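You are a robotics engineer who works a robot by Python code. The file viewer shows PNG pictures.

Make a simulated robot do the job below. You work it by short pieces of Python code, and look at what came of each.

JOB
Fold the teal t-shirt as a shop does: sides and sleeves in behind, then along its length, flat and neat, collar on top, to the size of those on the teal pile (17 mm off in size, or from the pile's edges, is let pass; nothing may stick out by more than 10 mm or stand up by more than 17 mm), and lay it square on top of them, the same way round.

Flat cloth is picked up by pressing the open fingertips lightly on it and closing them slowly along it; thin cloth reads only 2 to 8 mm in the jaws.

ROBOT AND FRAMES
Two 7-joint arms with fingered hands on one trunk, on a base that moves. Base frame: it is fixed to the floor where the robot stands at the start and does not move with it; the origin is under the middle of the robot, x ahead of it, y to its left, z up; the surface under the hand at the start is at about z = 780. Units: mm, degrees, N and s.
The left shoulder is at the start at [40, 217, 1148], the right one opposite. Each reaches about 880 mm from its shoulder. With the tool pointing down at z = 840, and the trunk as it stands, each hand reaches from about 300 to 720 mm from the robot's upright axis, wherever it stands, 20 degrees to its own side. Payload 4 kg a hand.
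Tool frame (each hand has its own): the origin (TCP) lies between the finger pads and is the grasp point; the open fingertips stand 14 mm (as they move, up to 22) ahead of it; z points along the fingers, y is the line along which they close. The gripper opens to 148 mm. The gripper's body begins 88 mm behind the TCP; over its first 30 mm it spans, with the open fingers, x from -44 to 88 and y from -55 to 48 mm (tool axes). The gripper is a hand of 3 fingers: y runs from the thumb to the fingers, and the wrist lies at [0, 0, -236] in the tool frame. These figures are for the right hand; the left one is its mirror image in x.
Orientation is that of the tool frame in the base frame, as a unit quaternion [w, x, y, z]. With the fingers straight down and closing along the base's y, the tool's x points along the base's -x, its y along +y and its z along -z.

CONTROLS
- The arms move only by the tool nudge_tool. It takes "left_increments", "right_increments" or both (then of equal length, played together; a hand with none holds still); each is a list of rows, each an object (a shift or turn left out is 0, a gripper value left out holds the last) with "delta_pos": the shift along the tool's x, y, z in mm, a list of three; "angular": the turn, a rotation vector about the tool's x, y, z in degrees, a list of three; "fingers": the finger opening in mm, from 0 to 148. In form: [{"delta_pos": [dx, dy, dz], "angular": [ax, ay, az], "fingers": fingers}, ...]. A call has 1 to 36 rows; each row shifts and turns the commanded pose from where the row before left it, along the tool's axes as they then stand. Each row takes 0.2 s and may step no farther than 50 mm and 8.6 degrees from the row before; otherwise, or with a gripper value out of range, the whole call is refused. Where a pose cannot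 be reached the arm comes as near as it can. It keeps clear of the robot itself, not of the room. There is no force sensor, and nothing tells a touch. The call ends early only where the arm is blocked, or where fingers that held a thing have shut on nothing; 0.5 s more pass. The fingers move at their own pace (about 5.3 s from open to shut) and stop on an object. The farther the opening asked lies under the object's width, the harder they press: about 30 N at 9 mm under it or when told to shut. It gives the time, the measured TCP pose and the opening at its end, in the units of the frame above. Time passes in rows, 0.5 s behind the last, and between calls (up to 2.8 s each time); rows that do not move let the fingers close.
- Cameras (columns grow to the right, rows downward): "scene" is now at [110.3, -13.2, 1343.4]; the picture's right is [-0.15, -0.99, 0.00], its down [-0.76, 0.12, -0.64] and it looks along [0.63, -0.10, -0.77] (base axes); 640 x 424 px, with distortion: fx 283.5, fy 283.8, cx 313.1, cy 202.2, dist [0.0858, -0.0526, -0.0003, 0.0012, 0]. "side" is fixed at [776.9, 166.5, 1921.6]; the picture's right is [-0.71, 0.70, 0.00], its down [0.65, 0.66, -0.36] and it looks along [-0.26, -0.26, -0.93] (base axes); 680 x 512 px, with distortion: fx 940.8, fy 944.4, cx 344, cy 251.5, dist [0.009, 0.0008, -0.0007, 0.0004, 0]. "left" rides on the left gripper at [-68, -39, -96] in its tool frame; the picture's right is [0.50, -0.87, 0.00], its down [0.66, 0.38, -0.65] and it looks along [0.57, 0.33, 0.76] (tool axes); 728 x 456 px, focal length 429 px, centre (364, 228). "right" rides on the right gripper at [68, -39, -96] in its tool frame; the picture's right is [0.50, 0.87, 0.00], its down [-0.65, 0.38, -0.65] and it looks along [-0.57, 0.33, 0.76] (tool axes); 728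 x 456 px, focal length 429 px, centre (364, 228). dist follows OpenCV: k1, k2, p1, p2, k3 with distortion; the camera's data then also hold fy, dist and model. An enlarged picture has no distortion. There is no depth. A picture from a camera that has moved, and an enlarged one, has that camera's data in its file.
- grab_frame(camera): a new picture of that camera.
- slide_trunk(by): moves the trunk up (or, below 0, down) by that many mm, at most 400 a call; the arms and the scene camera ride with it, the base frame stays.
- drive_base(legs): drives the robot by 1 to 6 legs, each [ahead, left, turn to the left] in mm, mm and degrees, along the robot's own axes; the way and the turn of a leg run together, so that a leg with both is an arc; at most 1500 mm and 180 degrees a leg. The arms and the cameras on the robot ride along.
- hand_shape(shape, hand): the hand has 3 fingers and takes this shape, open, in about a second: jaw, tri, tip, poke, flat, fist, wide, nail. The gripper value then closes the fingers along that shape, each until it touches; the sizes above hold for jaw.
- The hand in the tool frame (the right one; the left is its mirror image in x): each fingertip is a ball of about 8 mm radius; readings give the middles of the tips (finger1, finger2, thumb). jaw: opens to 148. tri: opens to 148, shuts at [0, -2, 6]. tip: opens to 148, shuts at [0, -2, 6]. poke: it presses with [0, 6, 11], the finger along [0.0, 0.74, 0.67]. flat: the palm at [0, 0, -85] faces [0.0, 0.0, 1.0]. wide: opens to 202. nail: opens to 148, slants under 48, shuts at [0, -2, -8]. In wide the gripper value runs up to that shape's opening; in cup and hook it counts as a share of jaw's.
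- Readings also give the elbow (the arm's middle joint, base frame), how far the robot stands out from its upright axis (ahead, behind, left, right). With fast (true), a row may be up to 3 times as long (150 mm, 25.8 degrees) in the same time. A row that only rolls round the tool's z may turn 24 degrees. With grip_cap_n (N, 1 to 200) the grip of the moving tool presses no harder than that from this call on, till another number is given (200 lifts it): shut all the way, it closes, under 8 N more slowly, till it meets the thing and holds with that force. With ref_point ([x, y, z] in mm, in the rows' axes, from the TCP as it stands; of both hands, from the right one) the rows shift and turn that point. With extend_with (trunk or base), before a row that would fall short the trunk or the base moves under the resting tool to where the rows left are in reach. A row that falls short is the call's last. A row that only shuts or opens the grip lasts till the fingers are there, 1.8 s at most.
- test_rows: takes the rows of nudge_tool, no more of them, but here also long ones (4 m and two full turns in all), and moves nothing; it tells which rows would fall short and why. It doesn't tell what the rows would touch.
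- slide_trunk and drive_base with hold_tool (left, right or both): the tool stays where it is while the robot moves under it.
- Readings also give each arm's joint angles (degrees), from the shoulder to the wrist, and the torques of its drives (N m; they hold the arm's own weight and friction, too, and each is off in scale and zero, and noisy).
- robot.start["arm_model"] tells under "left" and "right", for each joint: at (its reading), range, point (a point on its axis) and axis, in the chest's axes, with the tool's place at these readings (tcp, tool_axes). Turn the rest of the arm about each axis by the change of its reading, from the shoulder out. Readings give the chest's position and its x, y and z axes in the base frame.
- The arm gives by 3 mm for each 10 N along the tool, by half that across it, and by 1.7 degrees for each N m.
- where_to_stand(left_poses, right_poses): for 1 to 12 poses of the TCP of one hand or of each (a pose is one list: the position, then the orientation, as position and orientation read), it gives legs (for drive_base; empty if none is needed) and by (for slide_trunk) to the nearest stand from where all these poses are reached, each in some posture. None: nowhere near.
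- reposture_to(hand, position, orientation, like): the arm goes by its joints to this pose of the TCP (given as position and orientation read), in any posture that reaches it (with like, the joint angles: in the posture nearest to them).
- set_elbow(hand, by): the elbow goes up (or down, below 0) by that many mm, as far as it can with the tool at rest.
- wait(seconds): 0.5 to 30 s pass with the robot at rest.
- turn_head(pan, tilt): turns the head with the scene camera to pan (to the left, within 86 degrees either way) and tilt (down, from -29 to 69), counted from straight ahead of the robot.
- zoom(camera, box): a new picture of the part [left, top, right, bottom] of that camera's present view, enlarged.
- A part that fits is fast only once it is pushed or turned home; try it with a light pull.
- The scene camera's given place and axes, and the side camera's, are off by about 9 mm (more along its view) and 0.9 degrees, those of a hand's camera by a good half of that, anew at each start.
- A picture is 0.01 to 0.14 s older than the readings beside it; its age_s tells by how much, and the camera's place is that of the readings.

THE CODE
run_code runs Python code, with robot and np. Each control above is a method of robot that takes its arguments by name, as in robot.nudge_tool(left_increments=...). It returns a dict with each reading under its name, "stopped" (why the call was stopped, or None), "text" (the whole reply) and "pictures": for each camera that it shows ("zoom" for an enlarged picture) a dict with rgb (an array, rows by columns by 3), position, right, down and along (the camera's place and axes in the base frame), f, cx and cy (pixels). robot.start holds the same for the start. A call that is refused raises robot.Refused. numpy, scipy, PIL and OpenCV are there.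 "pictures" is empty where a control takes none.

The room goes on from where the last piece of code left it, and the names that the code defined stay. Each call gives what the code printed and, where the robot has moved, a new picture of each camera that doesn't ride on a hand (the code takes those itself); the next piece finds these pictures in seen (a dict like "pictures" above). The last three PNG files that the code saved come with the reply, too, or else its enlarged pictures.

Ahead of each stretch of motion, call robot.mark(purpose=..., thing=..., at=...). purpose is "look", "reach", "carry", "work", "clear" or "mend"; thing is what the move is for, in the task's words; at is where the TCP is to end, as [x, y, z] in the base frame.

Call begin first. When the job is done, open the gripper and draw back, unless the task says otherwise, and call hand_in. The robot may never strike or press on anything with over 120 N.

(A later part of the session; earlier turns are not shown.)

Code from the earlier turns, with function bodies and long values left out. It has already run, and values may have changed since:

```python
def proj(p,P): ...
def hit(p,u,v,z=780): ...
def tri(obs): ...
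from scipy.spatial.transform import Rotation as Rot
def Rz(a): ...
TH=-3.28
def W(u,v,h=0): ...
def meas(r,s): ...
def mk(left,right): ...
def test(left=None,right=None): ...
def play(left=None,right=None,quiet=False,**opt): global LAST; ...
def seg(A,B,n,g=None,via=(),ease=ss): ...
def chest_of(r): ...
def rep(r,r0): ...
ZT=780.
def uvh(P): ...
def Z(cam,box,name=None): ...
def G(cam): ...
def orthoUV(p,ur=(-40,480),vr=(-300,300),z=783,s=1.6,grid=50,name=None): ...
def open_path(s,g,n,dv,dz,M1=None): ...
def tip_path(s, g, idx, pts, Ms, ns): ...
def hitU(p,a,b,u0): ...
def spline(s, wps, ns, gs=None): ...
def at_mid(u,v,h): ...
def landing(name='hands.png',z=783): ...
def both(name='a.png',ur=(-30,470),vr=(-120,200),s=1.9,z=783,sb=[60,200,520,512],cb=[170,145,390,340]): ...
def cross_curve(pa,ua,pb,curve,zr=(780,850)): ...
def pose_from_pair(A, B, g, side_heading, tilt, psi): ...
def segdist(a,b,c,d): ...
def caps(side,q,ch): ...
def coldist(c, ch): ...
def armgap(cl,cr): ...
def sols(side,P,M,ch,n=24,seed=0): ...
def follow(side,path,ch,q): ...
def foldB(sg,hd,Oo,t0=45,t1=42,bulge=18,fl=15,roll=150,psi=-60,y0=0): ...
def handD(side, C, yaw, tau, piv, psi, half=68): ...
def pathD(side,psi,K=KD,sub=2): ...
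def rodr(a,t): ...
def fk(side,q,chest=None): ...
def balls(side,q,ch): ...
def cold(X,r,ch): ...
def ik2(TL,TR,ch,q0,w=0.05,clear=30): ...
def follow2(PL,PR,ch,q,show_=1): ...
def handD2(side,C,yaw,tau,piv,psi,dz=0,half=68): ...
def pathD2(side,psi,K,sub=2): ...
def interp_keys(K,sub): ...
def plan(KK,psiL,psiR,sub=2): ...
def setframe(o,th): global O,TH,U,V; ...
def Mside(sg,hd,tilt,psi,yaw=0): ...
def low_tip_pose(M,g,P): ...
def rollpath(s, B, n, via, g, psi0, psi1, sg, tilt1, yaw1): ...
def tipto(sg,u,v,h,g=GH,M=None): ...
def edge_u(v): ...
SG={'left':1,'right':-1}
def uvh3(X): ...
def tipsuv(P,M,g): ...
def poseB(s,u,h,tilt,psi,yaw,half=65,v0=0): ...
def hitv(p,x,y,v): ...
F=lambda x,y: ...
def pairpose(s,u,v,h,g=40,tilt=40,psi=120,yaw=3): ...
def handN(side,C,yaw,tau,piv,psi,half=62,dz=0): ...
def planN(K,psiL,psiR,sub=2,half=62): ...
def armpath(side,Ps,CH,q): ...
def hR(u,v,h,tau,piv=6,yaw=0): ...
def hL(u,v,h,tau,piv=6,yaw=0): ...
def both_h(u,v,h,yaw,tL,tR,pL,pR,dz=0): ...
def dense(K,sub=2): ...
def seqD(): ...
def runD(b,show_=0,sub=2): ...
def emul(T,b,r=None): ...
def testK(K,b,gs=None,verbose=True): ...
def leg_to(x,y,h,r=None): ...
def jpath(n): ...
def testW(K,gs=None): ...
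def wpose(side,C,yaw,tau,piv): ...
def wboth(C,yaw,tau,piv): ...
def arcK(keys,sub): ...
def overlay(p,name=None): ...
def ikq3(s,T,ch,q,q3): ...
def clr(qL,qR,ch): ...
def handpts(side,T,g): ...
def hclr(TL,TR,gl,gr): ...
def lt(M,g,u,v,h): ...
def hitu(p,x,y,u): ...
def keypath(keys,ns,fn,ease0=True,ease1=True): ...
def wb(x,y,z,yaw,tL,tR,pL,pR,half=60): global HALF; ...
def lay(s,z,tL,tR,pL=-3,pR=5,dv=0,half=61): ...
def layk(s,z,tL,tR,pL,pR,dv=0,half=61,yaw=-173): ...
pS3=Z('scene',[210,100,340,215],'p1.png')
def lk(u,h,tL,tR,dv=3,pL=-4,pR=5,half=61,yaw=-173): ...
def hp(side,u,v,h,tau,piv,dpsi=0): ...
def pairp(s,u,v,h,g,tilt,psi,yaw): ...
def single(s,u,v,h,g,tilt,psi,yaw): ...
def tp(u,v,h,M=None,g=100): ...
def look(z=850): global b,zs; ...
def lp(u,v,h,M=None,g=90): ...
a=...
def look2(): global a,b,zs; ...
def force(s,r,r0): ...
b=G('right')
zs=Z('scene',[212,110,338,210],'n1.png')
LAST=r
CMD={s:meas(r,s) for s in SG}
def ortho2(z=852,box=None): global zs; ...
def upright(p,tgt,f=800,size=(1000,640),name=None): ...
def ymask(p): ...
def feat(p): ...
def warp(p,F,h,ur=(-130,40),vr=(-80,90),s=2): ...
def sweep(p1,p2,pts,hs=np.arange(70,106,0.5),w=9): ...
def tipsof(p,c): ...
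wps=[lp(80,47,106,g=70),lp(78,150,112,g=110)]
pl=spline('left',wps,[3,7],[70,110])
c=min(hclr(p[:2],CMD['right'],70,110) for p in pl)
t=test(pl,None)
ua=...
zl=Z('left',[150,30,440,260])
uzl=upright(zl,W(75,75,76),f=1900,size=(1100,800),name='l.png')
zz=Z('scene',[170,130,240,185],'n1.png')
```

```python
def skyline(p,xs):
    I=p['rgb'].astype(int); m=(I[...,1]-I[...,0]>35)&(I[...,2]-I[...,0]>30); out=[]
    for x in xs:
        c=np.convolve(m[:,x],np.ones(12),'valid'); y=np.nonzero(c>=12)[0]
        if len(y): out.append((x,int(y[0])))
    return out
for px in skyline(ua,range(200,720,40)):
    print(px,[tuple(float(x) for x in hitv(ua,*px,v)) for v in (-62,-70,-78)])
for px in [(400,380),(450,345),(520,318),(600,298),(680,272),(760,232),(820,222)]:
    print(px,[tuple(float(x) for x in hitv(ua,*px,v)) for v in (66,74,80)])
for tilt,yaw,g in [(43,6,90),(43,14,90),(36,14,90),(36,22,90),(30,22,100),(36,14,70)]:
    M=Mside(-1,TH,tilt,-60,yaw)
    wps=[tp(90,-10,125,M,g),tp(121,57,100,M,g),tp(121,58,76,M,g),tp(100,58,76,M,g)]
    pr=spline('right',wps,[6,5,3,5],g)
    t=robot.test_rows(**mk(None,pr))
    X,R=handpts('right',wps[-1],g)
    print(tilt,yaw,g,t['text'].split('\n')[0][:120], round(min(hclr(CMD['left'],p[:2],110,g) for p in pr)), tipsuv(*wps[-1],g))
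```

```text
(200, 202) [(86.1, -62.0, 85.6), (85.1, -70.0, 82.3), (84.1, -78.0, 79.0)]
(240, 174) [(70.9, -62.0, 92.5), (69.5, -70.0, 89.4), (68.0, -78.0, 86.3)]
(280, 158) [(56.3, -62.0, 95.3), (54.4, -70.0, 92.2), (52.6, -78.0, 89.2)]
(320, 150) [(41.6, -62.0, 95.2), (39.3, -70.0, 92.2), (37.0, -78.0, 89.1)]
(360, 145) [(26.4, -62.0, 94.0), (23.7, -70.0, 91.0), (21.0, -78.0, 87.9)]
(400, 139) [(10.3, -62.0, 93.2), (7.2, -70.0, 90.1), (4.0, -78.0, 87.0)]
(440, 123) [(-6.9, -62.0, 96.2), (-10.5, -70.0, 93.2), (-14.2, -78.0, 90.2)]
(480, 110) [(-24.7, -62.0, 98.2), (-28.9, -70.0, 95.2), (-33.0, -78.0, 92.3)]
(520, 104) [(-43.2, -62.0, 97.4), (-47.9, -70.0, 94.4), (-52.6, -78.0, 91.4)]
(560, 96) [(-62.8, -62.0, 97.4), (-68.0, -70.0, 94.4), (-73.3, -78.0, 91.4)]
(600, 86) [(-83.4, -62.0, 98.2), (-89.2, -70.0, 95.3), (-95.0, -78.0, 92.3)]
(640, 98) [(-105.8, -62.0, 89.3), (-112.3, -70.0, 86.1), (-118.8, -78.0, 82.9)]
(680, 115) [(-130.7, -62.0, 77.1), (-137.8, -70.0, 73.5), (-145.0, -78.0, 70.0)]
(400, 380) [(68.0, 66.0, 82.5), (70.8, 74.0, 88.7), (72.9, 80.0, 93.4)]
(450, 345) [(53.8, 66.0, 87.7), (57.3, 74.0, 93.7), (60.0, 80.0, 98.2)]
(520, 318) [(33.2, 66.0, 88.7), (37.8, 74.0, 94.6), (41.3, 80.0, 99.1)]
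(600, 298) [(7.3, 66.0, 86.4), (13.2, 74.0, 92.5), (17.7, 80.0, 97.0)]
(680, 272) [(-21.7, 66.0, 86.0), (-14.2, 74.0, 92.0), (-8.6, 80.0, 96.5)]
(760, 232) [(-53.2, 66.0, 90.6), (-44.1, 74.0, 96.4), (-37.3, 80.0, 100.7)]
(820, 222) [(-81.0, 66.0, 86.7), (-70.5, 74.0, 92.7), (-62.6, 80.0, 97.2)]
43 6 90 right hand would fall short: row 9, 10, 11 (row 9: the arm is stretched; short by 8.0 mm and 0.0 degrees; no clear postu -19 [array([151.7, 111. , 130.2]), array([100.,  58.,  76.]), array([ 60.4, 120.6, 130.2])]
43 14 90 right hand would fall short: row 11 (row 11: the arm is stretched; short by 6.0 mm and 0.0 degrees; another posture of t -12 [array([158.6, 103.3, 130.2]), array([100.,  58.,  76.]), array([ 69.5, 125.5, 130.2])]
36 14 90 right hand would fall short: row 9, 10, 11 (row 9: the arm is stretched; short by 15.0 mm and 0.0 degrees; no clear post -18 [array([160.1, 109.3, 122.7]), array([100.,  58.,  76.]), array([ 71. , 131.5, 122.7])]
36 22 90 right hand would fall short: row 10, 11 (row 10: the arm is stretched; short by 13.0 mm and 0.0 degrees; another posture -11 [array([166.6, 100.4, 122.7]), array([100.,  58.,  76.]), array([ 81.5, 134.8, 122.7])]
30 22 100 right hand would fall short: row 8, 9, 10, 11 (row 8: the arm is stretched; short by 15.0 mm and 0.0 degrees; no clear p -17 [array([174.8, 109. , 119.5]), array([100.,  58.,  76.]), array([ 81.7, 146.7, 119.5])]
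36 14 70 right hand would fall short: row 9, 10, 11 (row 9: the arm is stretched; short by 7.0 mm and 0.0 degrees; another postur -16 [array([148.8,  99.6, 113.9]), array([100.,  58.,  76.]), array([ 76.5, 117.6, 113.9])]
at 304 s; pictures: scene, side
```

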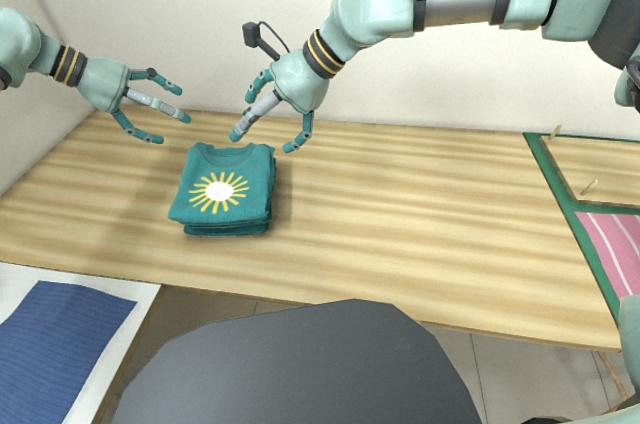

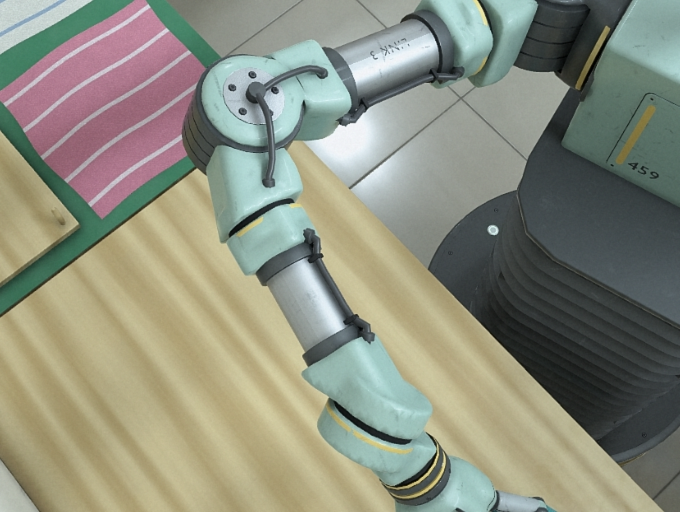

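```python
sc=G('scene'); print([hit(sc,*p).round() for p in [(100,103),(0,185),(160,285),(600,350),(330,120)]])
for tilt,yaw,g in [(43,18,90),(41,22,90),(40,25,100),(44,16,110)]:
    M=Mside(-1,TH,tilt,-60,yaw)
    wps=[tp(70,-50,135,M,g),tp(119,60,105,M,g),tp(120,65,75.5,M,g)]
    pr=spline('right',wps,[6,6,4],g)
    pl=seg(CMD['left'],lp(-45,185,150,g=110),10,110); pl=pl+[pl[-1]]*6
    t=robot.test_rows(**mk(pl,pr))
    X,R=handpts('right',wps[-1],g)
    print(tilt,yaw,g,t['text'].split('\n')[0][:120], round(min(hclr(q[:2],p[:2],110,g) for p,q in zip(pr,pl))), tipsuv(*wps[-1],g),[uvh3(X[i]) for i in (29,30)])
```

```text
[array([993., 846., 780.]), array([638., 893., 780.]), array([428., 404., 780.]), array([ 384., -320.,  780.]), array([962., 124., 780.])]
43 18 90 right hand would fall short: row 14 (row 14: the arm is stretched; short by 9.0 mm and 0.0 degrees; no clear posture rea 27 [array([181.6, 106.1, 129.7]), array([120. ,  65. ,  75.5]), array([ 94.3, 134.5, 129.7])] [array([112.5,  41.9,  77.3]), array([112.5,  41.9,  77.3])]
41 22 90 right hand would fall short: row 15 (row 15: joint 5 at its end (1 is at the shoulder); short by 9.0 mm and 0.0 degrees; 28 [array([185. , 103.4, 127.7]), array([120. ,  65. ,  75.5]), array([ 99.9, 137.8, 127.7])] [array([110.9,  42.6,  78.1]), array([110.9,  42.6,  78.1])]
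40 25 100 right hand would fall short: row 12, 15 (row 12: the arm is stretched; short by 4.0 mm and 0.0 degrees; no clear posture 25 [array([193.7, 104.2, 131.4]), array([120. ,  65. ,  75.5]), array([102.6, 146.6, 131.4])] [array([109.8,  43.2,  79.2]), array([109.8,  43.2,  79.2])]
44 16 110 right hand would fall short: row 12, 15 (row 12: the arm is stretched; short by 9.0 mm and 0.0 degrees; no clear posture 18 [array([191.2, 115.3, 141.1]), array([120. ,  65. ,  75.5]), array([ 86.3, 145.4, 141.1])] [array([113.3,  41.7,  78.1]), array([113.3,  41.7,  78.1])]
at 304 s; pictures: scene, side
```

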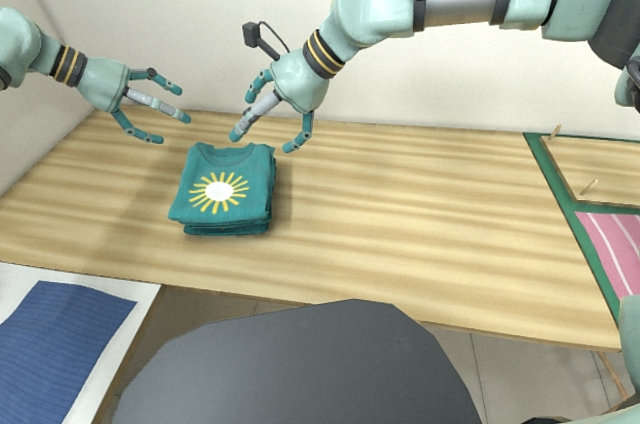

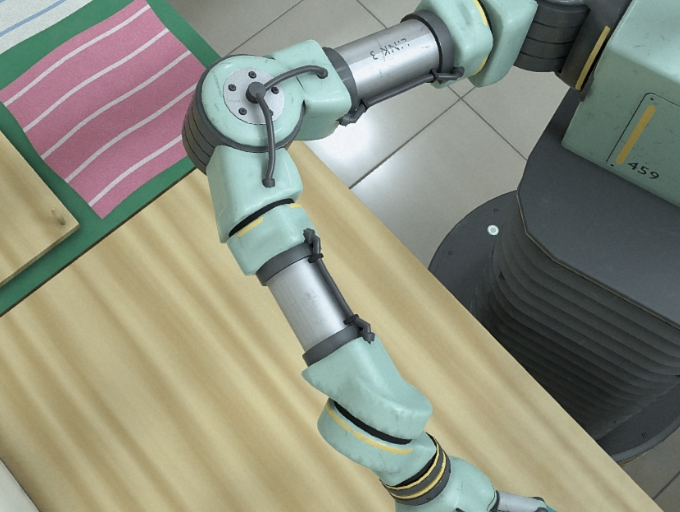

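```python
print(LAST['text'])
M=Mside(-1,TH,35,-60,4)
def pose(T):
    q=Rot.from_matrix(T[1]).as_quat(); return [float(x) for x in list(T[0])+[q[3],q[0],q[1],q[2]]]
w=robot.where_to_stand(right_poses=[pose(tp(122,65,75.5,M,90)),pose(tp(122,62,105,M,90)),pose(tp(99,65,75.5,M,90))]); print(w['text'])
```

```text
time: 303.6
left_position: [723.1, 441.4, 939.0]
left_orientation: [-0.098, -0.652, 0.664, -0.354]
left_finger_gap: 107.3
left_shape: jaw
left_fingertips: [[-53.6, 32.0, 6.3], [55.0, 30.8, 6.1], [1.3, -63.1, 6.0]]
left_joint angles: [82.3, 34.1, -63.7, 54.2, 136.6, -95.5, -148.7]
left_joint torques: [19.18, 1.12, 6.93, 0.5, 0.45, 0.33, 0.02]
left_elbow: [367.0, 564.0, 1059.0]
right_position: [648.6, 234.6, 977.4]
right_orientation: [-0.319, 0.803, 0.471, 0.181]
right_finger_gap: 106.2
right_shape: jaw
right_fingertips: [[53.7, 31.2, 6.2], [-54.3, 31.8, 6.5], [-0.7, -62.7, 6.7]]
right_joint angles: [109.9, 30.0, -108.6, 96.1, 134.3, -45.6, 108.0]
right_joint torques: [16.06, -1.31, 7.52, -1.74, 0.34, 0.46, -0.02]
right_elbow: [549.0, -188.0, 1192.0]
left joints allow a turn about the tool's z of: [30.0, -340.0]
trunk travel left (down, up): [-259.0, 247.0]
robot x, y, heading: [113.1, 96.3, 13.7]
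stands out: [740.0, 280.0, 470.0, 450.0]
chest position: [121.0, 93.4, 1087.8]
chest axes: [[0.9711, 0.2387, -0.0053], [-0.2387, 0.9711, -0.0005], [0.005, 0.0018, 1.0]]
head pan, tilt: [-8.6, 50.1]
legs: [[75.0, 75.0, 0.0], [0.0, 0.0, 30.0]]
by: -100.0
at 304 s; pictures: scene, side
```

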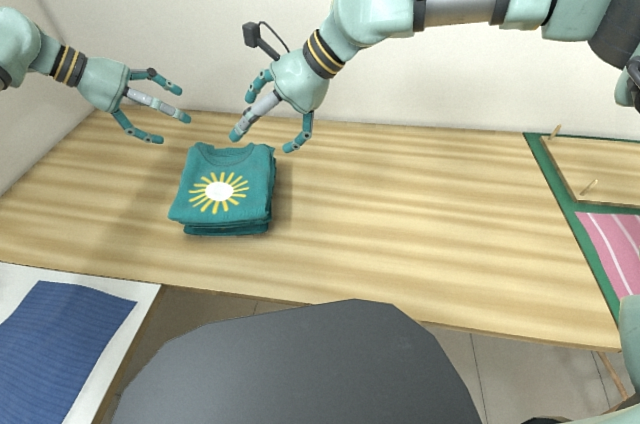

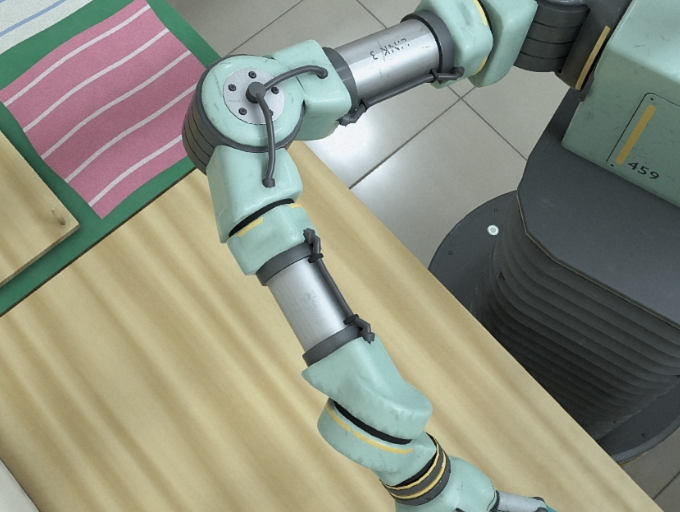

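```python
print(robot.start['arm_model']['right']['range'])
ch0=chest_of(LAST); ax=np.array([113.1,96.3,0])
def moved(T,dh,d): return (ax+d+Rz(dh)@(T[0]-ax),Rz(dh)@T[1])
q0=np.r_[LAST['left_joint angles'],LAST['right_joint angles']]
for dh,ah in [(10,20),(8,35)]:
    d=Rz(13.7+dh/2)@np.array([ah,0,0.])
    ch=moved(ch0,dh,d); L0=moved(CMD['left'],dh,d); R0_=moved(CMD['right'],dh,d)
    print(dh,ah,tipsuv(*L0,110),tipsuv(*R0_,110))
    M=Mside(-1,TH,35,-60,5); g=90
    pr=seg(R0_,tp(121,62,105,M,g),6)+[tp(121,65,75.5,M,g),tp(99,65,75.5,M,g)]
    follow2([L0]*len(pr),[p[:2] for p in pr],ch,q0,1)
    print(min(hclr(L0,p[:2],110,g) for p in pr))
```

```text
[[-66.0, 170.0], [-23.0, 147.0], [-147.0, 147.0], [2.0, 144.0], [-164.0, 164.0], [-164.0, 164.0], [-172.0, 172.0]]
10 20 [array([ 24.8, 171.5, 176.4]), array([ 34.4, 259. , 112. ]), array([117.3, 229.3, 176.4])] [array([ 45.6,  42.7, 214.4]), array([ -4. , -30.1, 150. ]), array([-63.2,  35.1, 214.4])]
0 [  83.   33.  -65.   52.  137.  -95. -150.] [ 107.   28. -107.   92.  135.  -48.  108.] e 0.0 col 149 arm 165 (7, 7)
1 [  83.   33.  -66.   52.  138.  -95. -151.] [ 105.   24. -106.   84.  135.  -51.  108.] e 0.0 col 150 arm 144 (7, 7)
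2 [  84.   34.  -67.   52.  139.  -94. -151.] [ 102.   19. -104.   73.  136.  -56.  107.] e 0.0 col 151 arm 121 (7, 7)
3 [  84.   34.  -68.   52.  139.  -94. -151.] [  99.   12. -102.   59.  138.  -62.  105.] e 0.0 col 135 arm 103 (7, 7)
4 [  84.   34.  -69.   52.  140.  -93. -152.] [  96.    5. -100.   44.  140.  -68.  102.] e 0.1 col 116 arm 94 (7, 7)
5 [  85.   34.  -70.   52.  140.  -93. -152.] [ 94.   2. -97.  36. 140. -72. 100.] e 0.0 col 106 arm 91 (7, 7)
6 [  85.   34.  -71.   52.  141.  -92. -152.] [ 91.   1. -97.  35. 138. -70.  98.] e 0.0 col 95 arm 93 (7, 7)
7 [  85.   34.  -72.   52.  141.  -92. -153.] [ 92.   5. -98.  48. 133. -64. 105.] e 0.1 col 106 arm 84 (7, 8)
33.057458285138125
8 35 [array([ 50.6, 154.2, 176.4]), array([ 63.3, 241.4, 112. ]), array([145.1, 208.8, 176.4])] [array([ 67. ,  24.8, 214.4]), array([ 14.9, -46.2, 150. ]), array([-42.1,  21. , 214.4])]
0 [  83.   33.  -65.   52.  137.  -95. -150.] [ 107.   28. -107.   92.  134.  -48.  108.] e 0.0 col 149 arm 163 (7, 7)
1 [  83.   33.  -66.   52.  138.  -95. -151.] [ 105.   24. -106.   85.  135.  -51.  108.] e 0.0 col 150 arm 139 (7, 7)
2 [  84.   34.  -67.   52.  139.  -94. -151.] [ 102.   18. -104.   74.  136.  -55.  107.] e 0.0 col 151 arm 110 (7, 7)
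3 [  84.   34.  -68.   52.  139.  -94. -151.] [  99.   11. -102.   61.  137.  -61.  106.] e 0.0 col 134 arm 85 (7, 7)
4 [  84.   34.  -69.   52.  140.  -93. -152.] [  96.    4. -100.   48.  139.  -66.  103.] e 0.0 col 116 arm 69 (7, 7)
5 [  85.   34.  -70.   52.  140.  -93. -152.] [ 95.   1. -98.  41. 139. -69. 102.] e 0.0 col 107 arm 64 (7, 7)
6 [  85.   34.  -71.   52.  141.  -92. -152.] [ 92.   0. -97.  40. 136. -67. 101.] e 0.0 col 96 arm 66 (7, 7)
7 [  85.   34.  -72.   52.  141.  -92. -153.] [ 93.   4. -99.  51. 131. -63. 107.] e 0.0 col 105 arm 59 (7, 8)
7.711255636459359
at 304 s; pictures: none, as the robot has not moved
```

```python
zs_prev=zs; b_prev=b
M=Mside(-1,TH,35,-60,5); g=90
robot.mark(purpose='reach',thing='teal t-shirt',at=[float(x) for x in tp(121,65,75.5,M,g)[0]])
r=robot.drive_base(legs=[[28,-4,11]]); LAST=r; CMD={s:meas(LAST,s) for s in SG}
print(r['stopped'],r['robot x, y, heading'],r['left_elbow'],tipsuv(*CMD['left'],110),tipsuv(*CMD['right'],110))
look2(); ua=upright(a,W(20,60,70),f=1100,size=(1100,700),name='l.png')
```

```text
None [143.5, 96.3, 24.6] [300.0, 609.0, 1059.0] [array([ 27.2, 177.2, 176.6]), array([ 35.6, 264.9, 112.2]), array([118.9, 236.4, 176.7])] [array([ 50.4,  49.1, 215.2]), array([  1.7, -24.2, 150.7]), array([-58.4,  40.1, 215.3])]
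at 305 s; pictures: scene, side, a.png, n1.png, l.png
```

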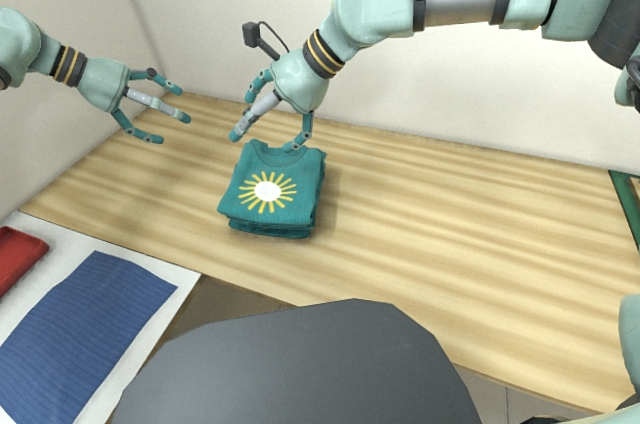

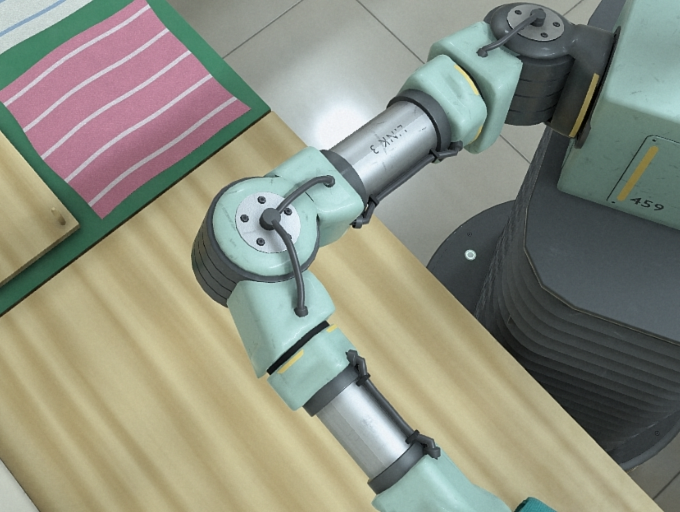

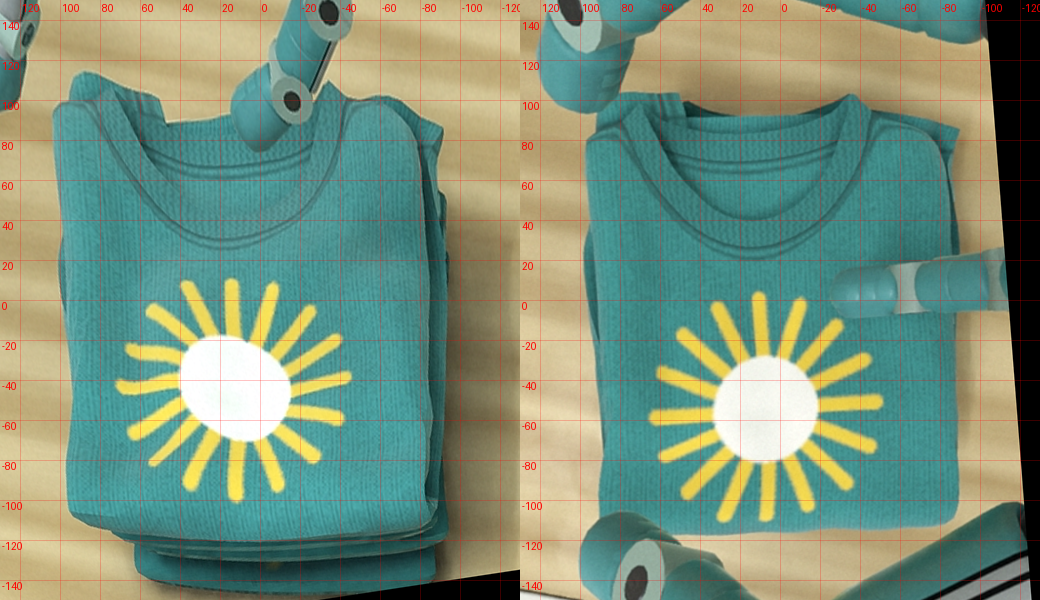

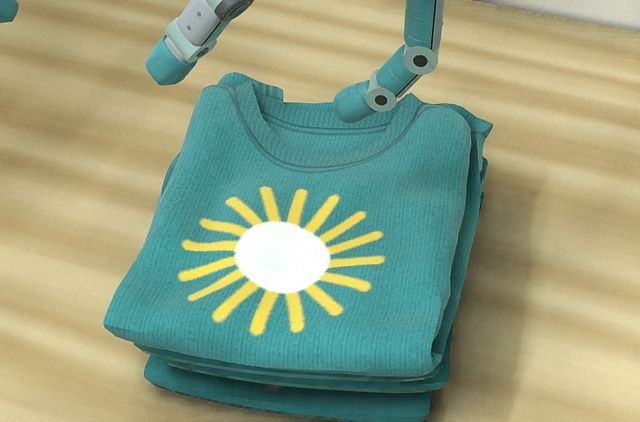

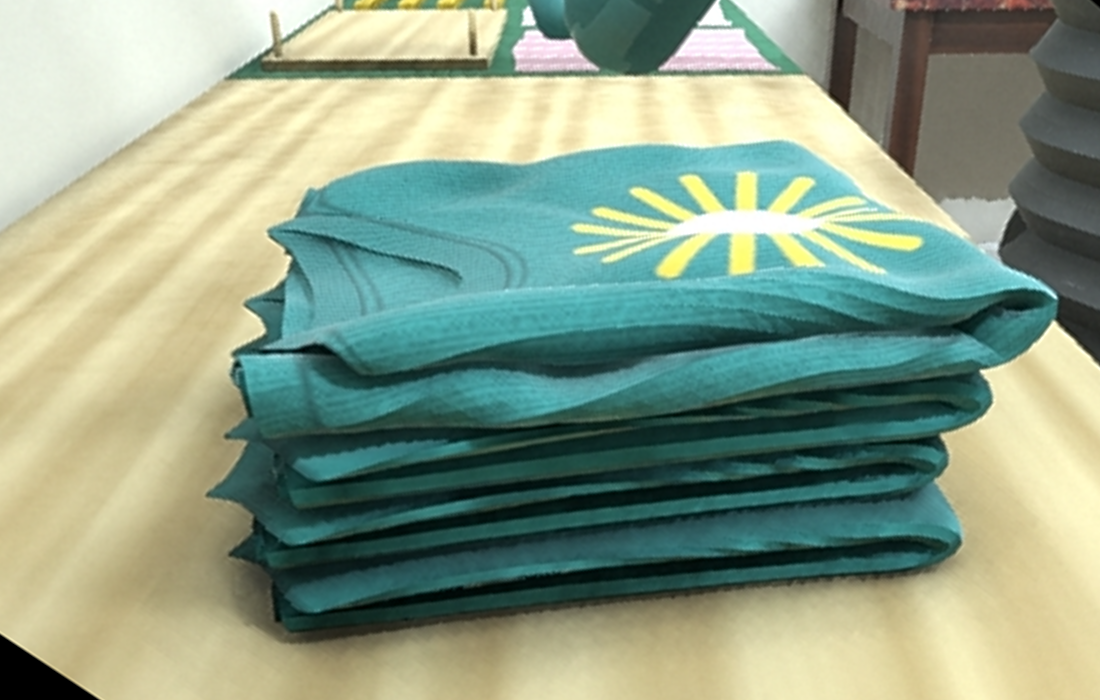

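```python
print(uvh3(a['position']),uvh3(b['position']))
for nm,px in [('my nose',(1057,305)),('my nose low',(990,367)),('pile3 nose',(990,397)),('pile2 nose',(947,460)),('pile1 nose',(962,540)),('pile1 bottom',(290,631)),('pile1 bottom',(900,577)),('pile3 hem corner',(296,507)),('pile3 shoulder',(310,480)),('my hem corner',(258,440)),('my roll',(540,420)),('my top',(560,285)),('my top',(830,264)),('my top',(1010,265))]:
    print(nm,[tuple(float(x) for x in hitv(ua,*px,v)) for v in (74,82,88,94)])
for nm,px,v in [('pile3 tip',(224,436),55),('pile2 tip',(206,494),55),('flap',(231,372),53),('my tip',(231,353),69)]:
    print(nm,hitv(ua,*px,v))
orthoUV(b,ur=(-135,125),vr=(-115,125),s=3.5,grid=10,z=ZT+76,name='a.png')
orthoUV(pS3,ur=(-135,125),vr=(-115,125),s=3.5,grid=10,z=ZT+58,name='n1.png')
```

```text
[ 64.7 342.6 202.5] [ -1.    8.3 324.2]
my nose [(-126.8, 74.0, 80.2), (-121.1, 82.0, 83.8), (-116.8, 88.0, 86.5), (-112.5, 94.0, 89.3)]
my nose low [(-109.3, 74.0, 61.5), (-104.1, 82.0, 65.7), (-100.2, 88.0, 68.9), (-96.3, 94.0, 72.0)]
pile3 nose [(-111.1, 74.0, 51.4), (-105.9, 82.0, 55.9), (-101.9, 88.0, 59.3), (-98.0, 94.0, 62.7)]
pile2 nose [(-100.7, 74.0, 30.6), (-95.8, 82.0, 35.7), (-92.1, 88.0, 39.5), (-88.4, 94.0, 43.4)]
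pile1 nose [(-110.8, 74.0, 0.2), (-105.5, 82.0, 6.2), (-101.6, 88.0, 10.7), (-97.7, 94.0, 15.3)]
pile1 bottom [(99.9, 74.0, -9.2), (98.9, 82.0, -2.9), (98.1, 88.0, 1.8), (97.3, 94.0, 6.5)]
pile1 bottom [(-91.5, 74.0, -12.0), (-86.9, 82.0, -5.6), (-83.4, 88.0, -0.8), (-79.9, 94.0, 4.0)]
pile3 hem corner [(94.1, 74.0, 33.4), (93.3, 82.0, 38.4), (92.6, 88.0, 42.2), (91.9, 94.0, 46.0)]
pile3 shoulder [(89.5, 74.0, 41.7), (88.8, 82.0, 46.5), (88.2, 88.0, 50.1), (87.7, 94.0, 53.7)]
my hem corner [(102.1, 74.0, 55.6), (101.0, 82.0, 59.9), (100.1, 88.0, 63.2), (99.3, 94.0, 66.5)]
my roll [(25.1, 74.0, 55.2), (26.2, 82.0, 59.5), (27.1, 88.0, 62.8), (28.0, 94.0, 66.1)]
my top [(19.5, 74.0, 95.4), (20.9, 82.0, 98.6), (21.9, 88.0, 101.0), (22.9, 94.0, 103.4)]
my top [(-55.7, 74.0, 97.0), (-52.1, 82.0, 100.1), (-49.4, 88.0, 102.5), (-46.7, 94.0, 104.8)]
my top [(-109.6, 74.0, 93.5), (-104.4, 82.0, 96.8), (-100.5, 88.0, 99.2), (-96.6, 94.0, 101.6)]
pile3 tip [114.   55.   47.3]
pile2 tip [121.4  55.   28.5]
flap [110.   53.   66.5]
my tip [106.8  69.   79.5]
at 305 s; pictures: a.png, n1.png
```

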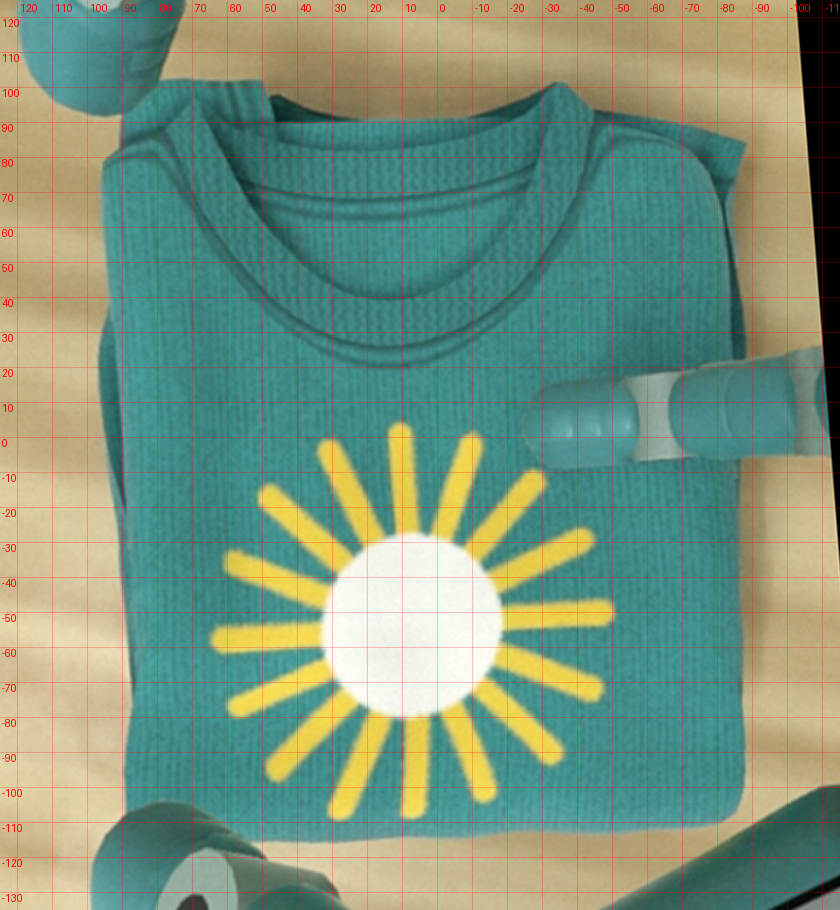

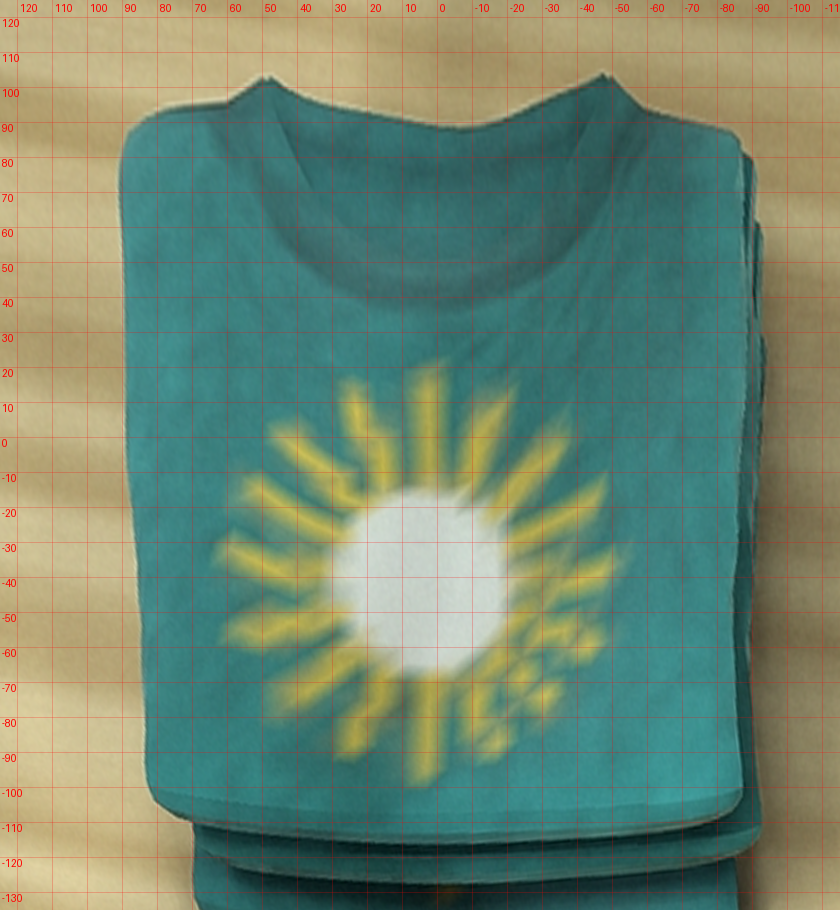

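```python
MP=Mside(-1,TH,35,-60,5); g=90
wps=[tp(80,25,135,MP,g),tp(121,61,104,MP,g),tp(122,63,76,MP,g)]
pr=spline('right',wps,[4,5,4],g)
c=min(hclr(CMD['left'],p[:2],110,g) for p in pr); print(c)
t=test(None,pr)
if 'every row is in reach' in t['text'] and c>8:
    r=play(right=pr); print(r['right_joint angles'],r['left_elbow'])
    look2(); ua=upright(a,W(80,60,70),f=1500,size=(1000,600),name='l.png')
    orthoUV(b,ur=(50,150),vr=(-20,120),s=6,grid=10,z=ZT+72,name='a.png')
```

```text
40.60554437361728
right_increments 13 max step 33.9 3.2
every row is in reach
right fingertips at the last pose, as now bent (base frame): [[808.0, 469.0, 904.0], [758.0, 391.0, 850.0], [700.0, 466.0, 904.0]]
left [673.4 556.4 938.6] err [ 0.2  0.7 -0.5] [0. 0. 0.] gap 107.3 tipz [np.float64(891.4), np.float64(956.1), np.float64(956.5)] tq [19.35, 0.39, 7.03, 0.82, 0.48, 0.51, 0.07]
right [755.4 439.7 890.1] err [ 0.4  1.  -0.7] [-0.   0.   0.1] gap 89.5 tipz [np.float64(900.1), np.float64(854.8), np.float64(900.4)] tq [20.68, 0.41, 5.42, -0.82, 0.35, 0.42, 0.02]
t 308.8 stopped None
[93.2, 5.2, -99.9, 44.4, 136.3, -65.0, 102.0] [300.0, 609.0, 1060.0]
at 309 s; pictures: scene, side, n1.png, l.png, a.png
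```

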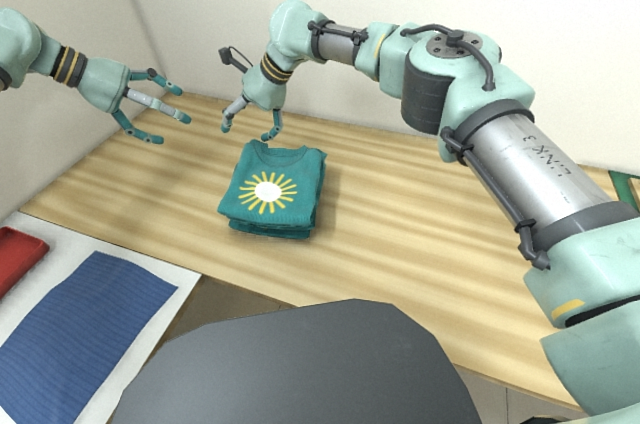

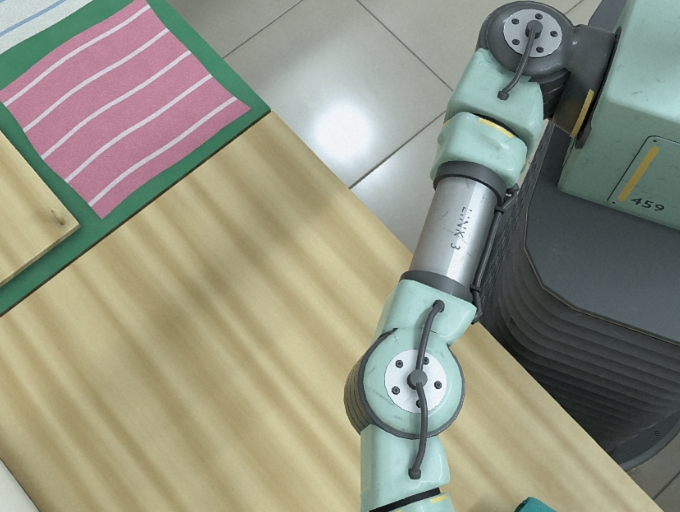

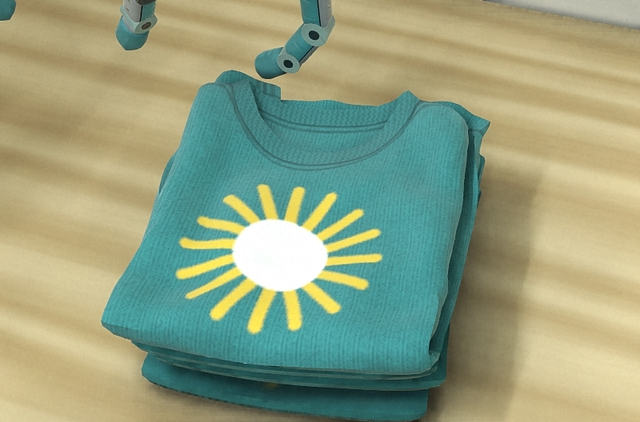

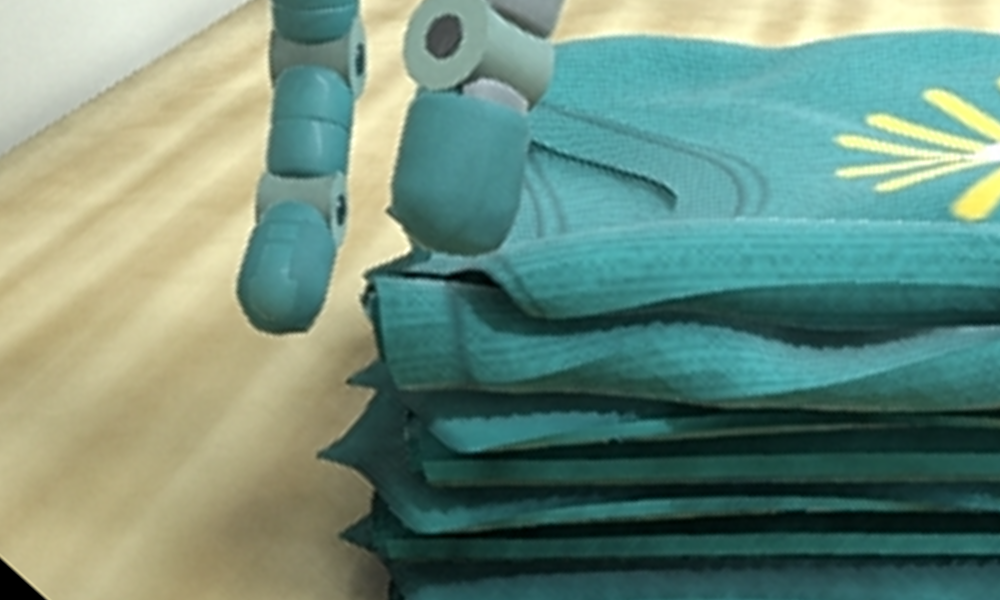

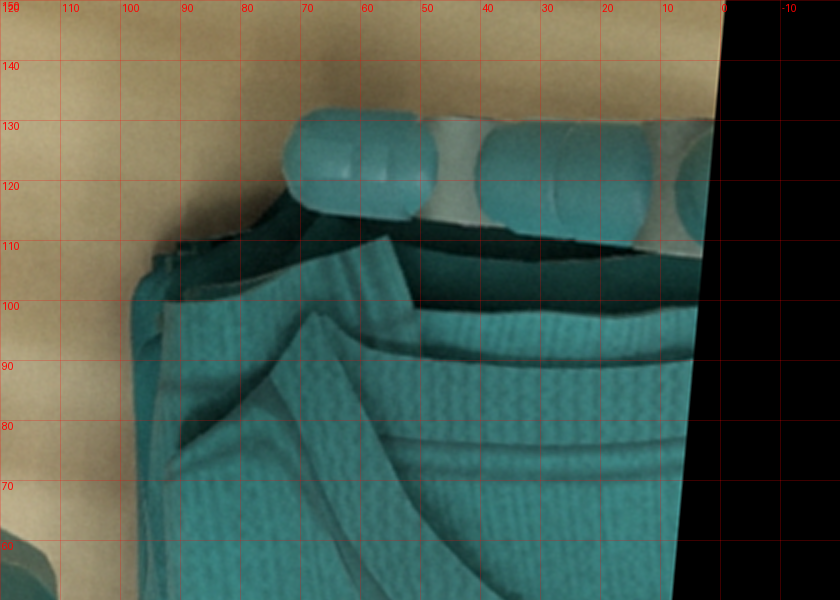

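```python
end=tp(103,62,76,MP,90)
robot.mark(purpose='work',thing='teal t-shirt',at=[float(x) for x in end[0]])
r0=LAST
r=play(right=seg(CMD['right'],end,6,90)); print(force('right',r,r0))
def look3():
    global ua
    look2(); ua=upright(a,W(80,60,70),f=1500,size=(1000,600),name='l.png')
    orthoUV(b,ur=(50,150),vr=(-20,120),s=6,grid=10,z=ZT+72,name='a.png')
look3()
```

```text
left [673.4 556.3 938.7] err [ 0.2  0.6 -0.4] [0. 0. 0.] gap 107.3 tipz [np.float64(891.5), np.float64(956.2), np.float64(956.6)] tq [19.3, 0.39, 6.93, 0.65, 0.44, 0.46, 0.1]
right [737.1 435.  891. ] err [ 0.8 -0.4  0.2] [-0.   0.   0.1] gap 89.5 tipz [np.float64(901.0), np.float64(855.7), np.float64(901.3)] tq [20.17, 0.31, 5.96, -0.82, 0.32, 0.4, 0.02]
t 310.3 stopped None
[-0.  -0.4  0.4]
at 310 s; pictures: scene, side, n1.png, l.png, a.png
```

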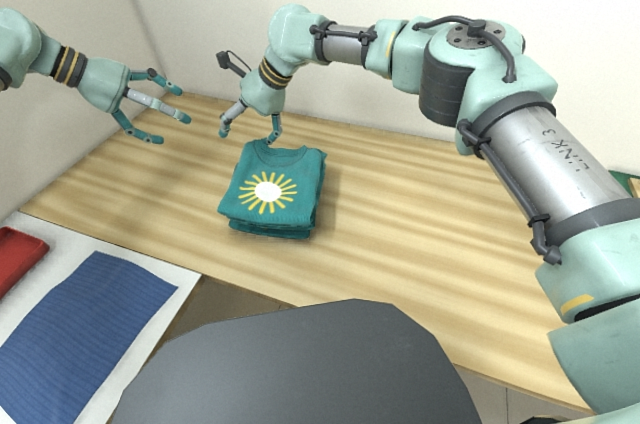

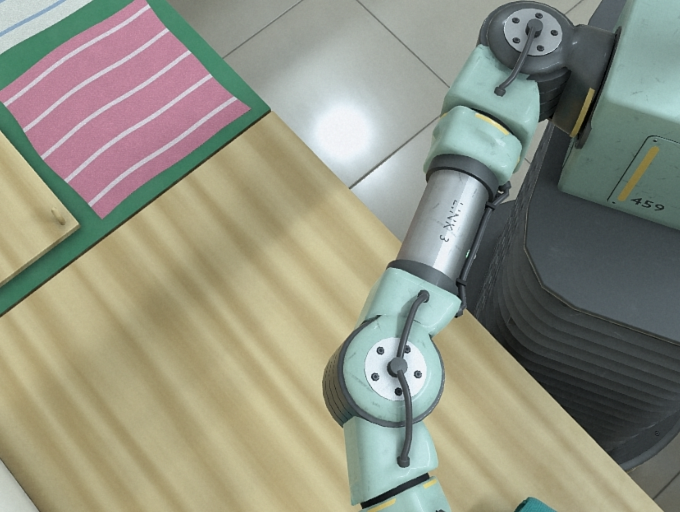

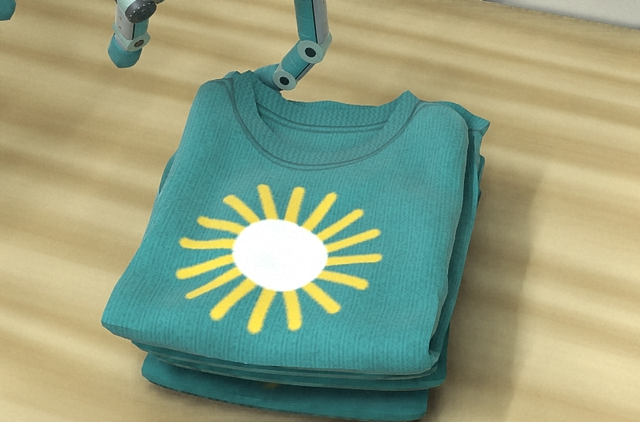

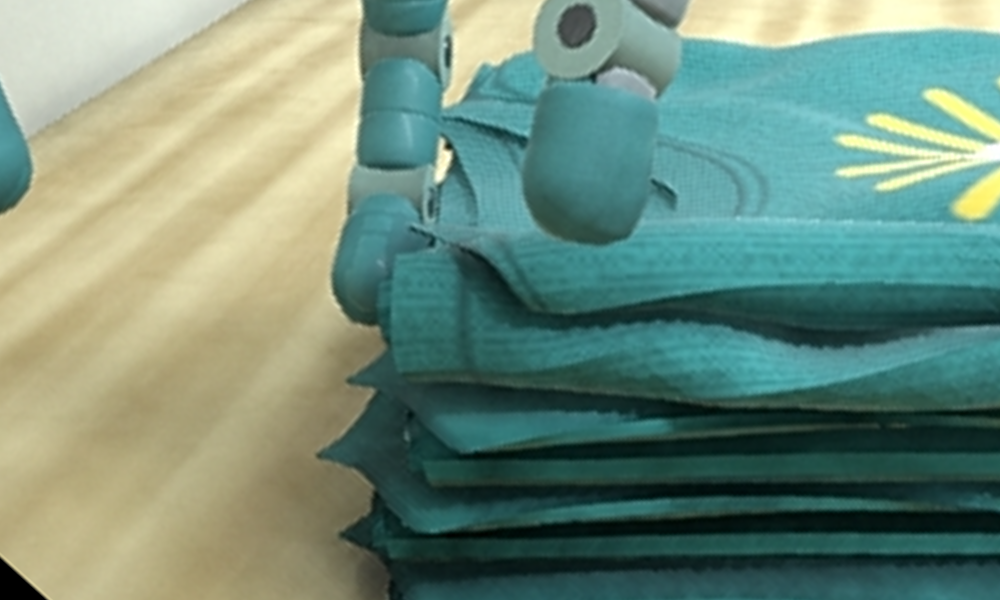

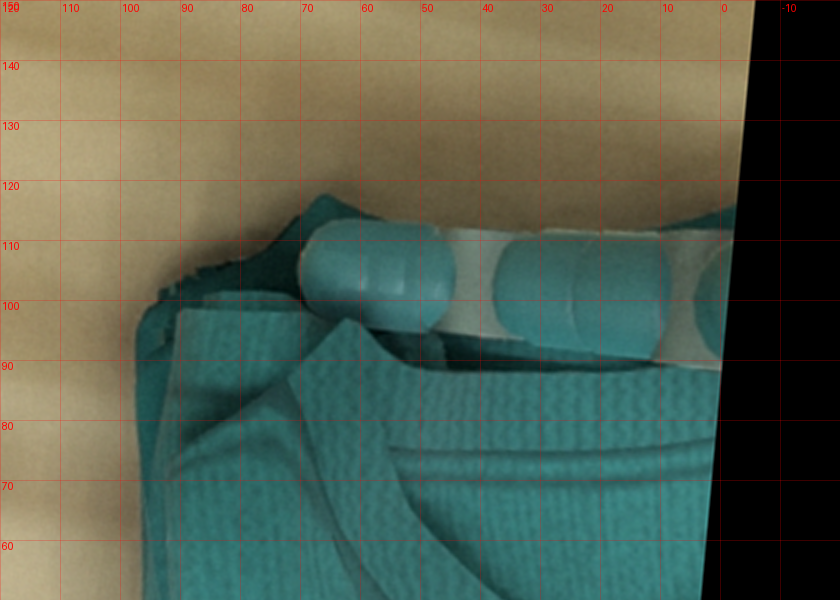

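```python
c=proj(a,W(100,62,74)); print(c)
zl=Z('left',[int(c[0]-70),int(c[1]-60),int(c[0]+70),int(c[1]+60)]); upright(zl,W(100,62,74),f=3600,size=(900,650),name='l.png')
c=proj(b,W(100,60,72)); print(c)
zr=Z('right',[int(c[0]-80),int(c[1]-70),int(c[0]+80),int(c[1]+70)],'r.png')
c=proj(G('scene'),W(100,60,72)); zz=Z('scene',[int(c[0]-25),int(c[1]-18),int(c[0]+25),int(c[1]+18)],'n1.png')
```

```text
[398.19110954 146.67976618]
[351.68204438 310.52622612]
at 310 s; pictures: l.png, r.png, n1.png
```

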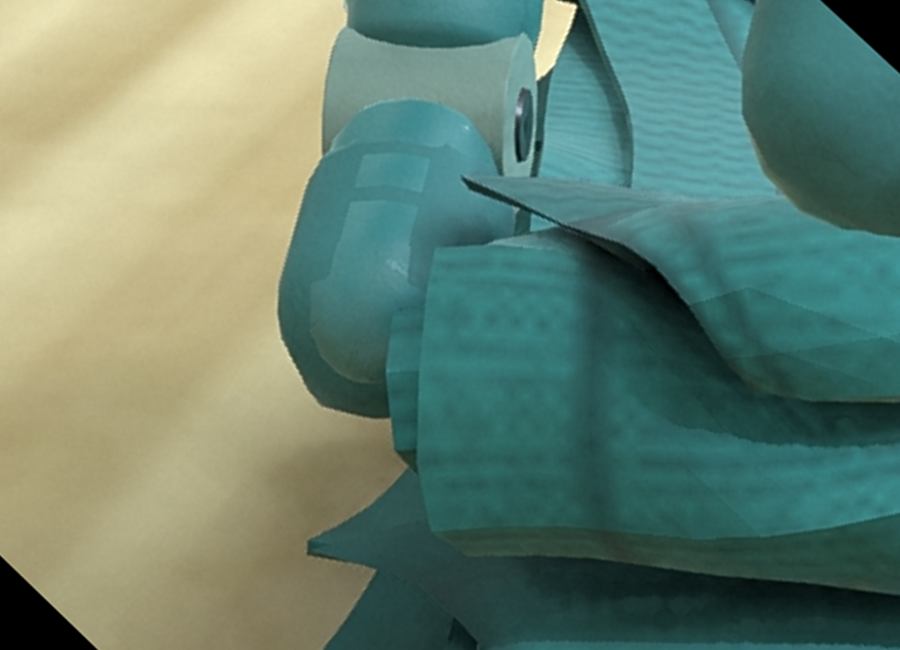

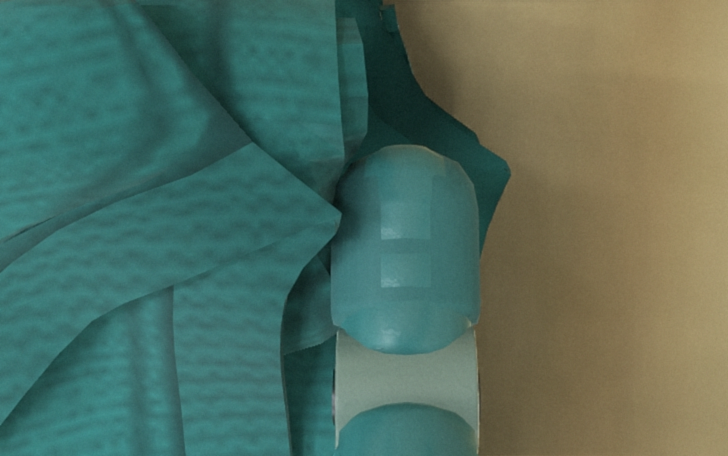

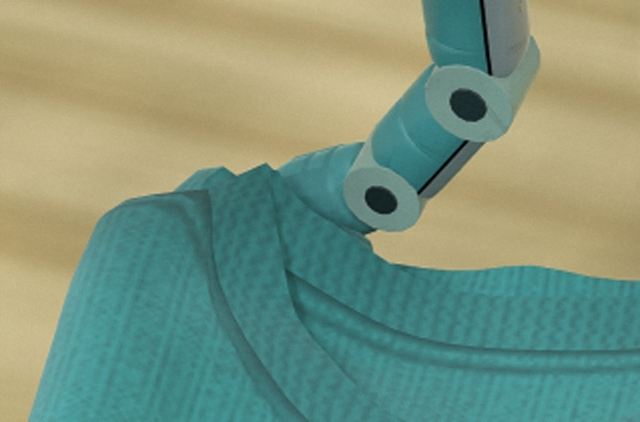

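```python
wps=[tp(111,60,82,MP,90),tp(118,40,125,MP,90)]
robot.mark(purpose='clear',thing='teal t-shirt',at=[float(x) for x in wps[-1][0]])
r=play(right=spline('right',wps,[3,5],90))
look3()
```

```text
left [673.4 556.4 938.6] err [ 0.2  0.7 -0.5] [0. 0. 0.] gap 107.3 tipz [np.float64(891.4), np.float64(956.1), np.float64(956.5)] tq [19.26, 0.52, 6.82, 0.81, 0.46, 0.47, 0.13]
right [754.1 414.8 940.1] err [ 0.3 -0.6  0.3] [-0.   0.   0.1] gap 89.5 tipz [np.float64(950.1), np.float64(904.8), np.float64(950.4)] tq [20.17, 0.28, 5.75, -1.0, 0.29, 0.44, 0.01]
t 312.4 stopped None
at 312 s; pictures: scene, side, n1.png, l.png, a.png
```

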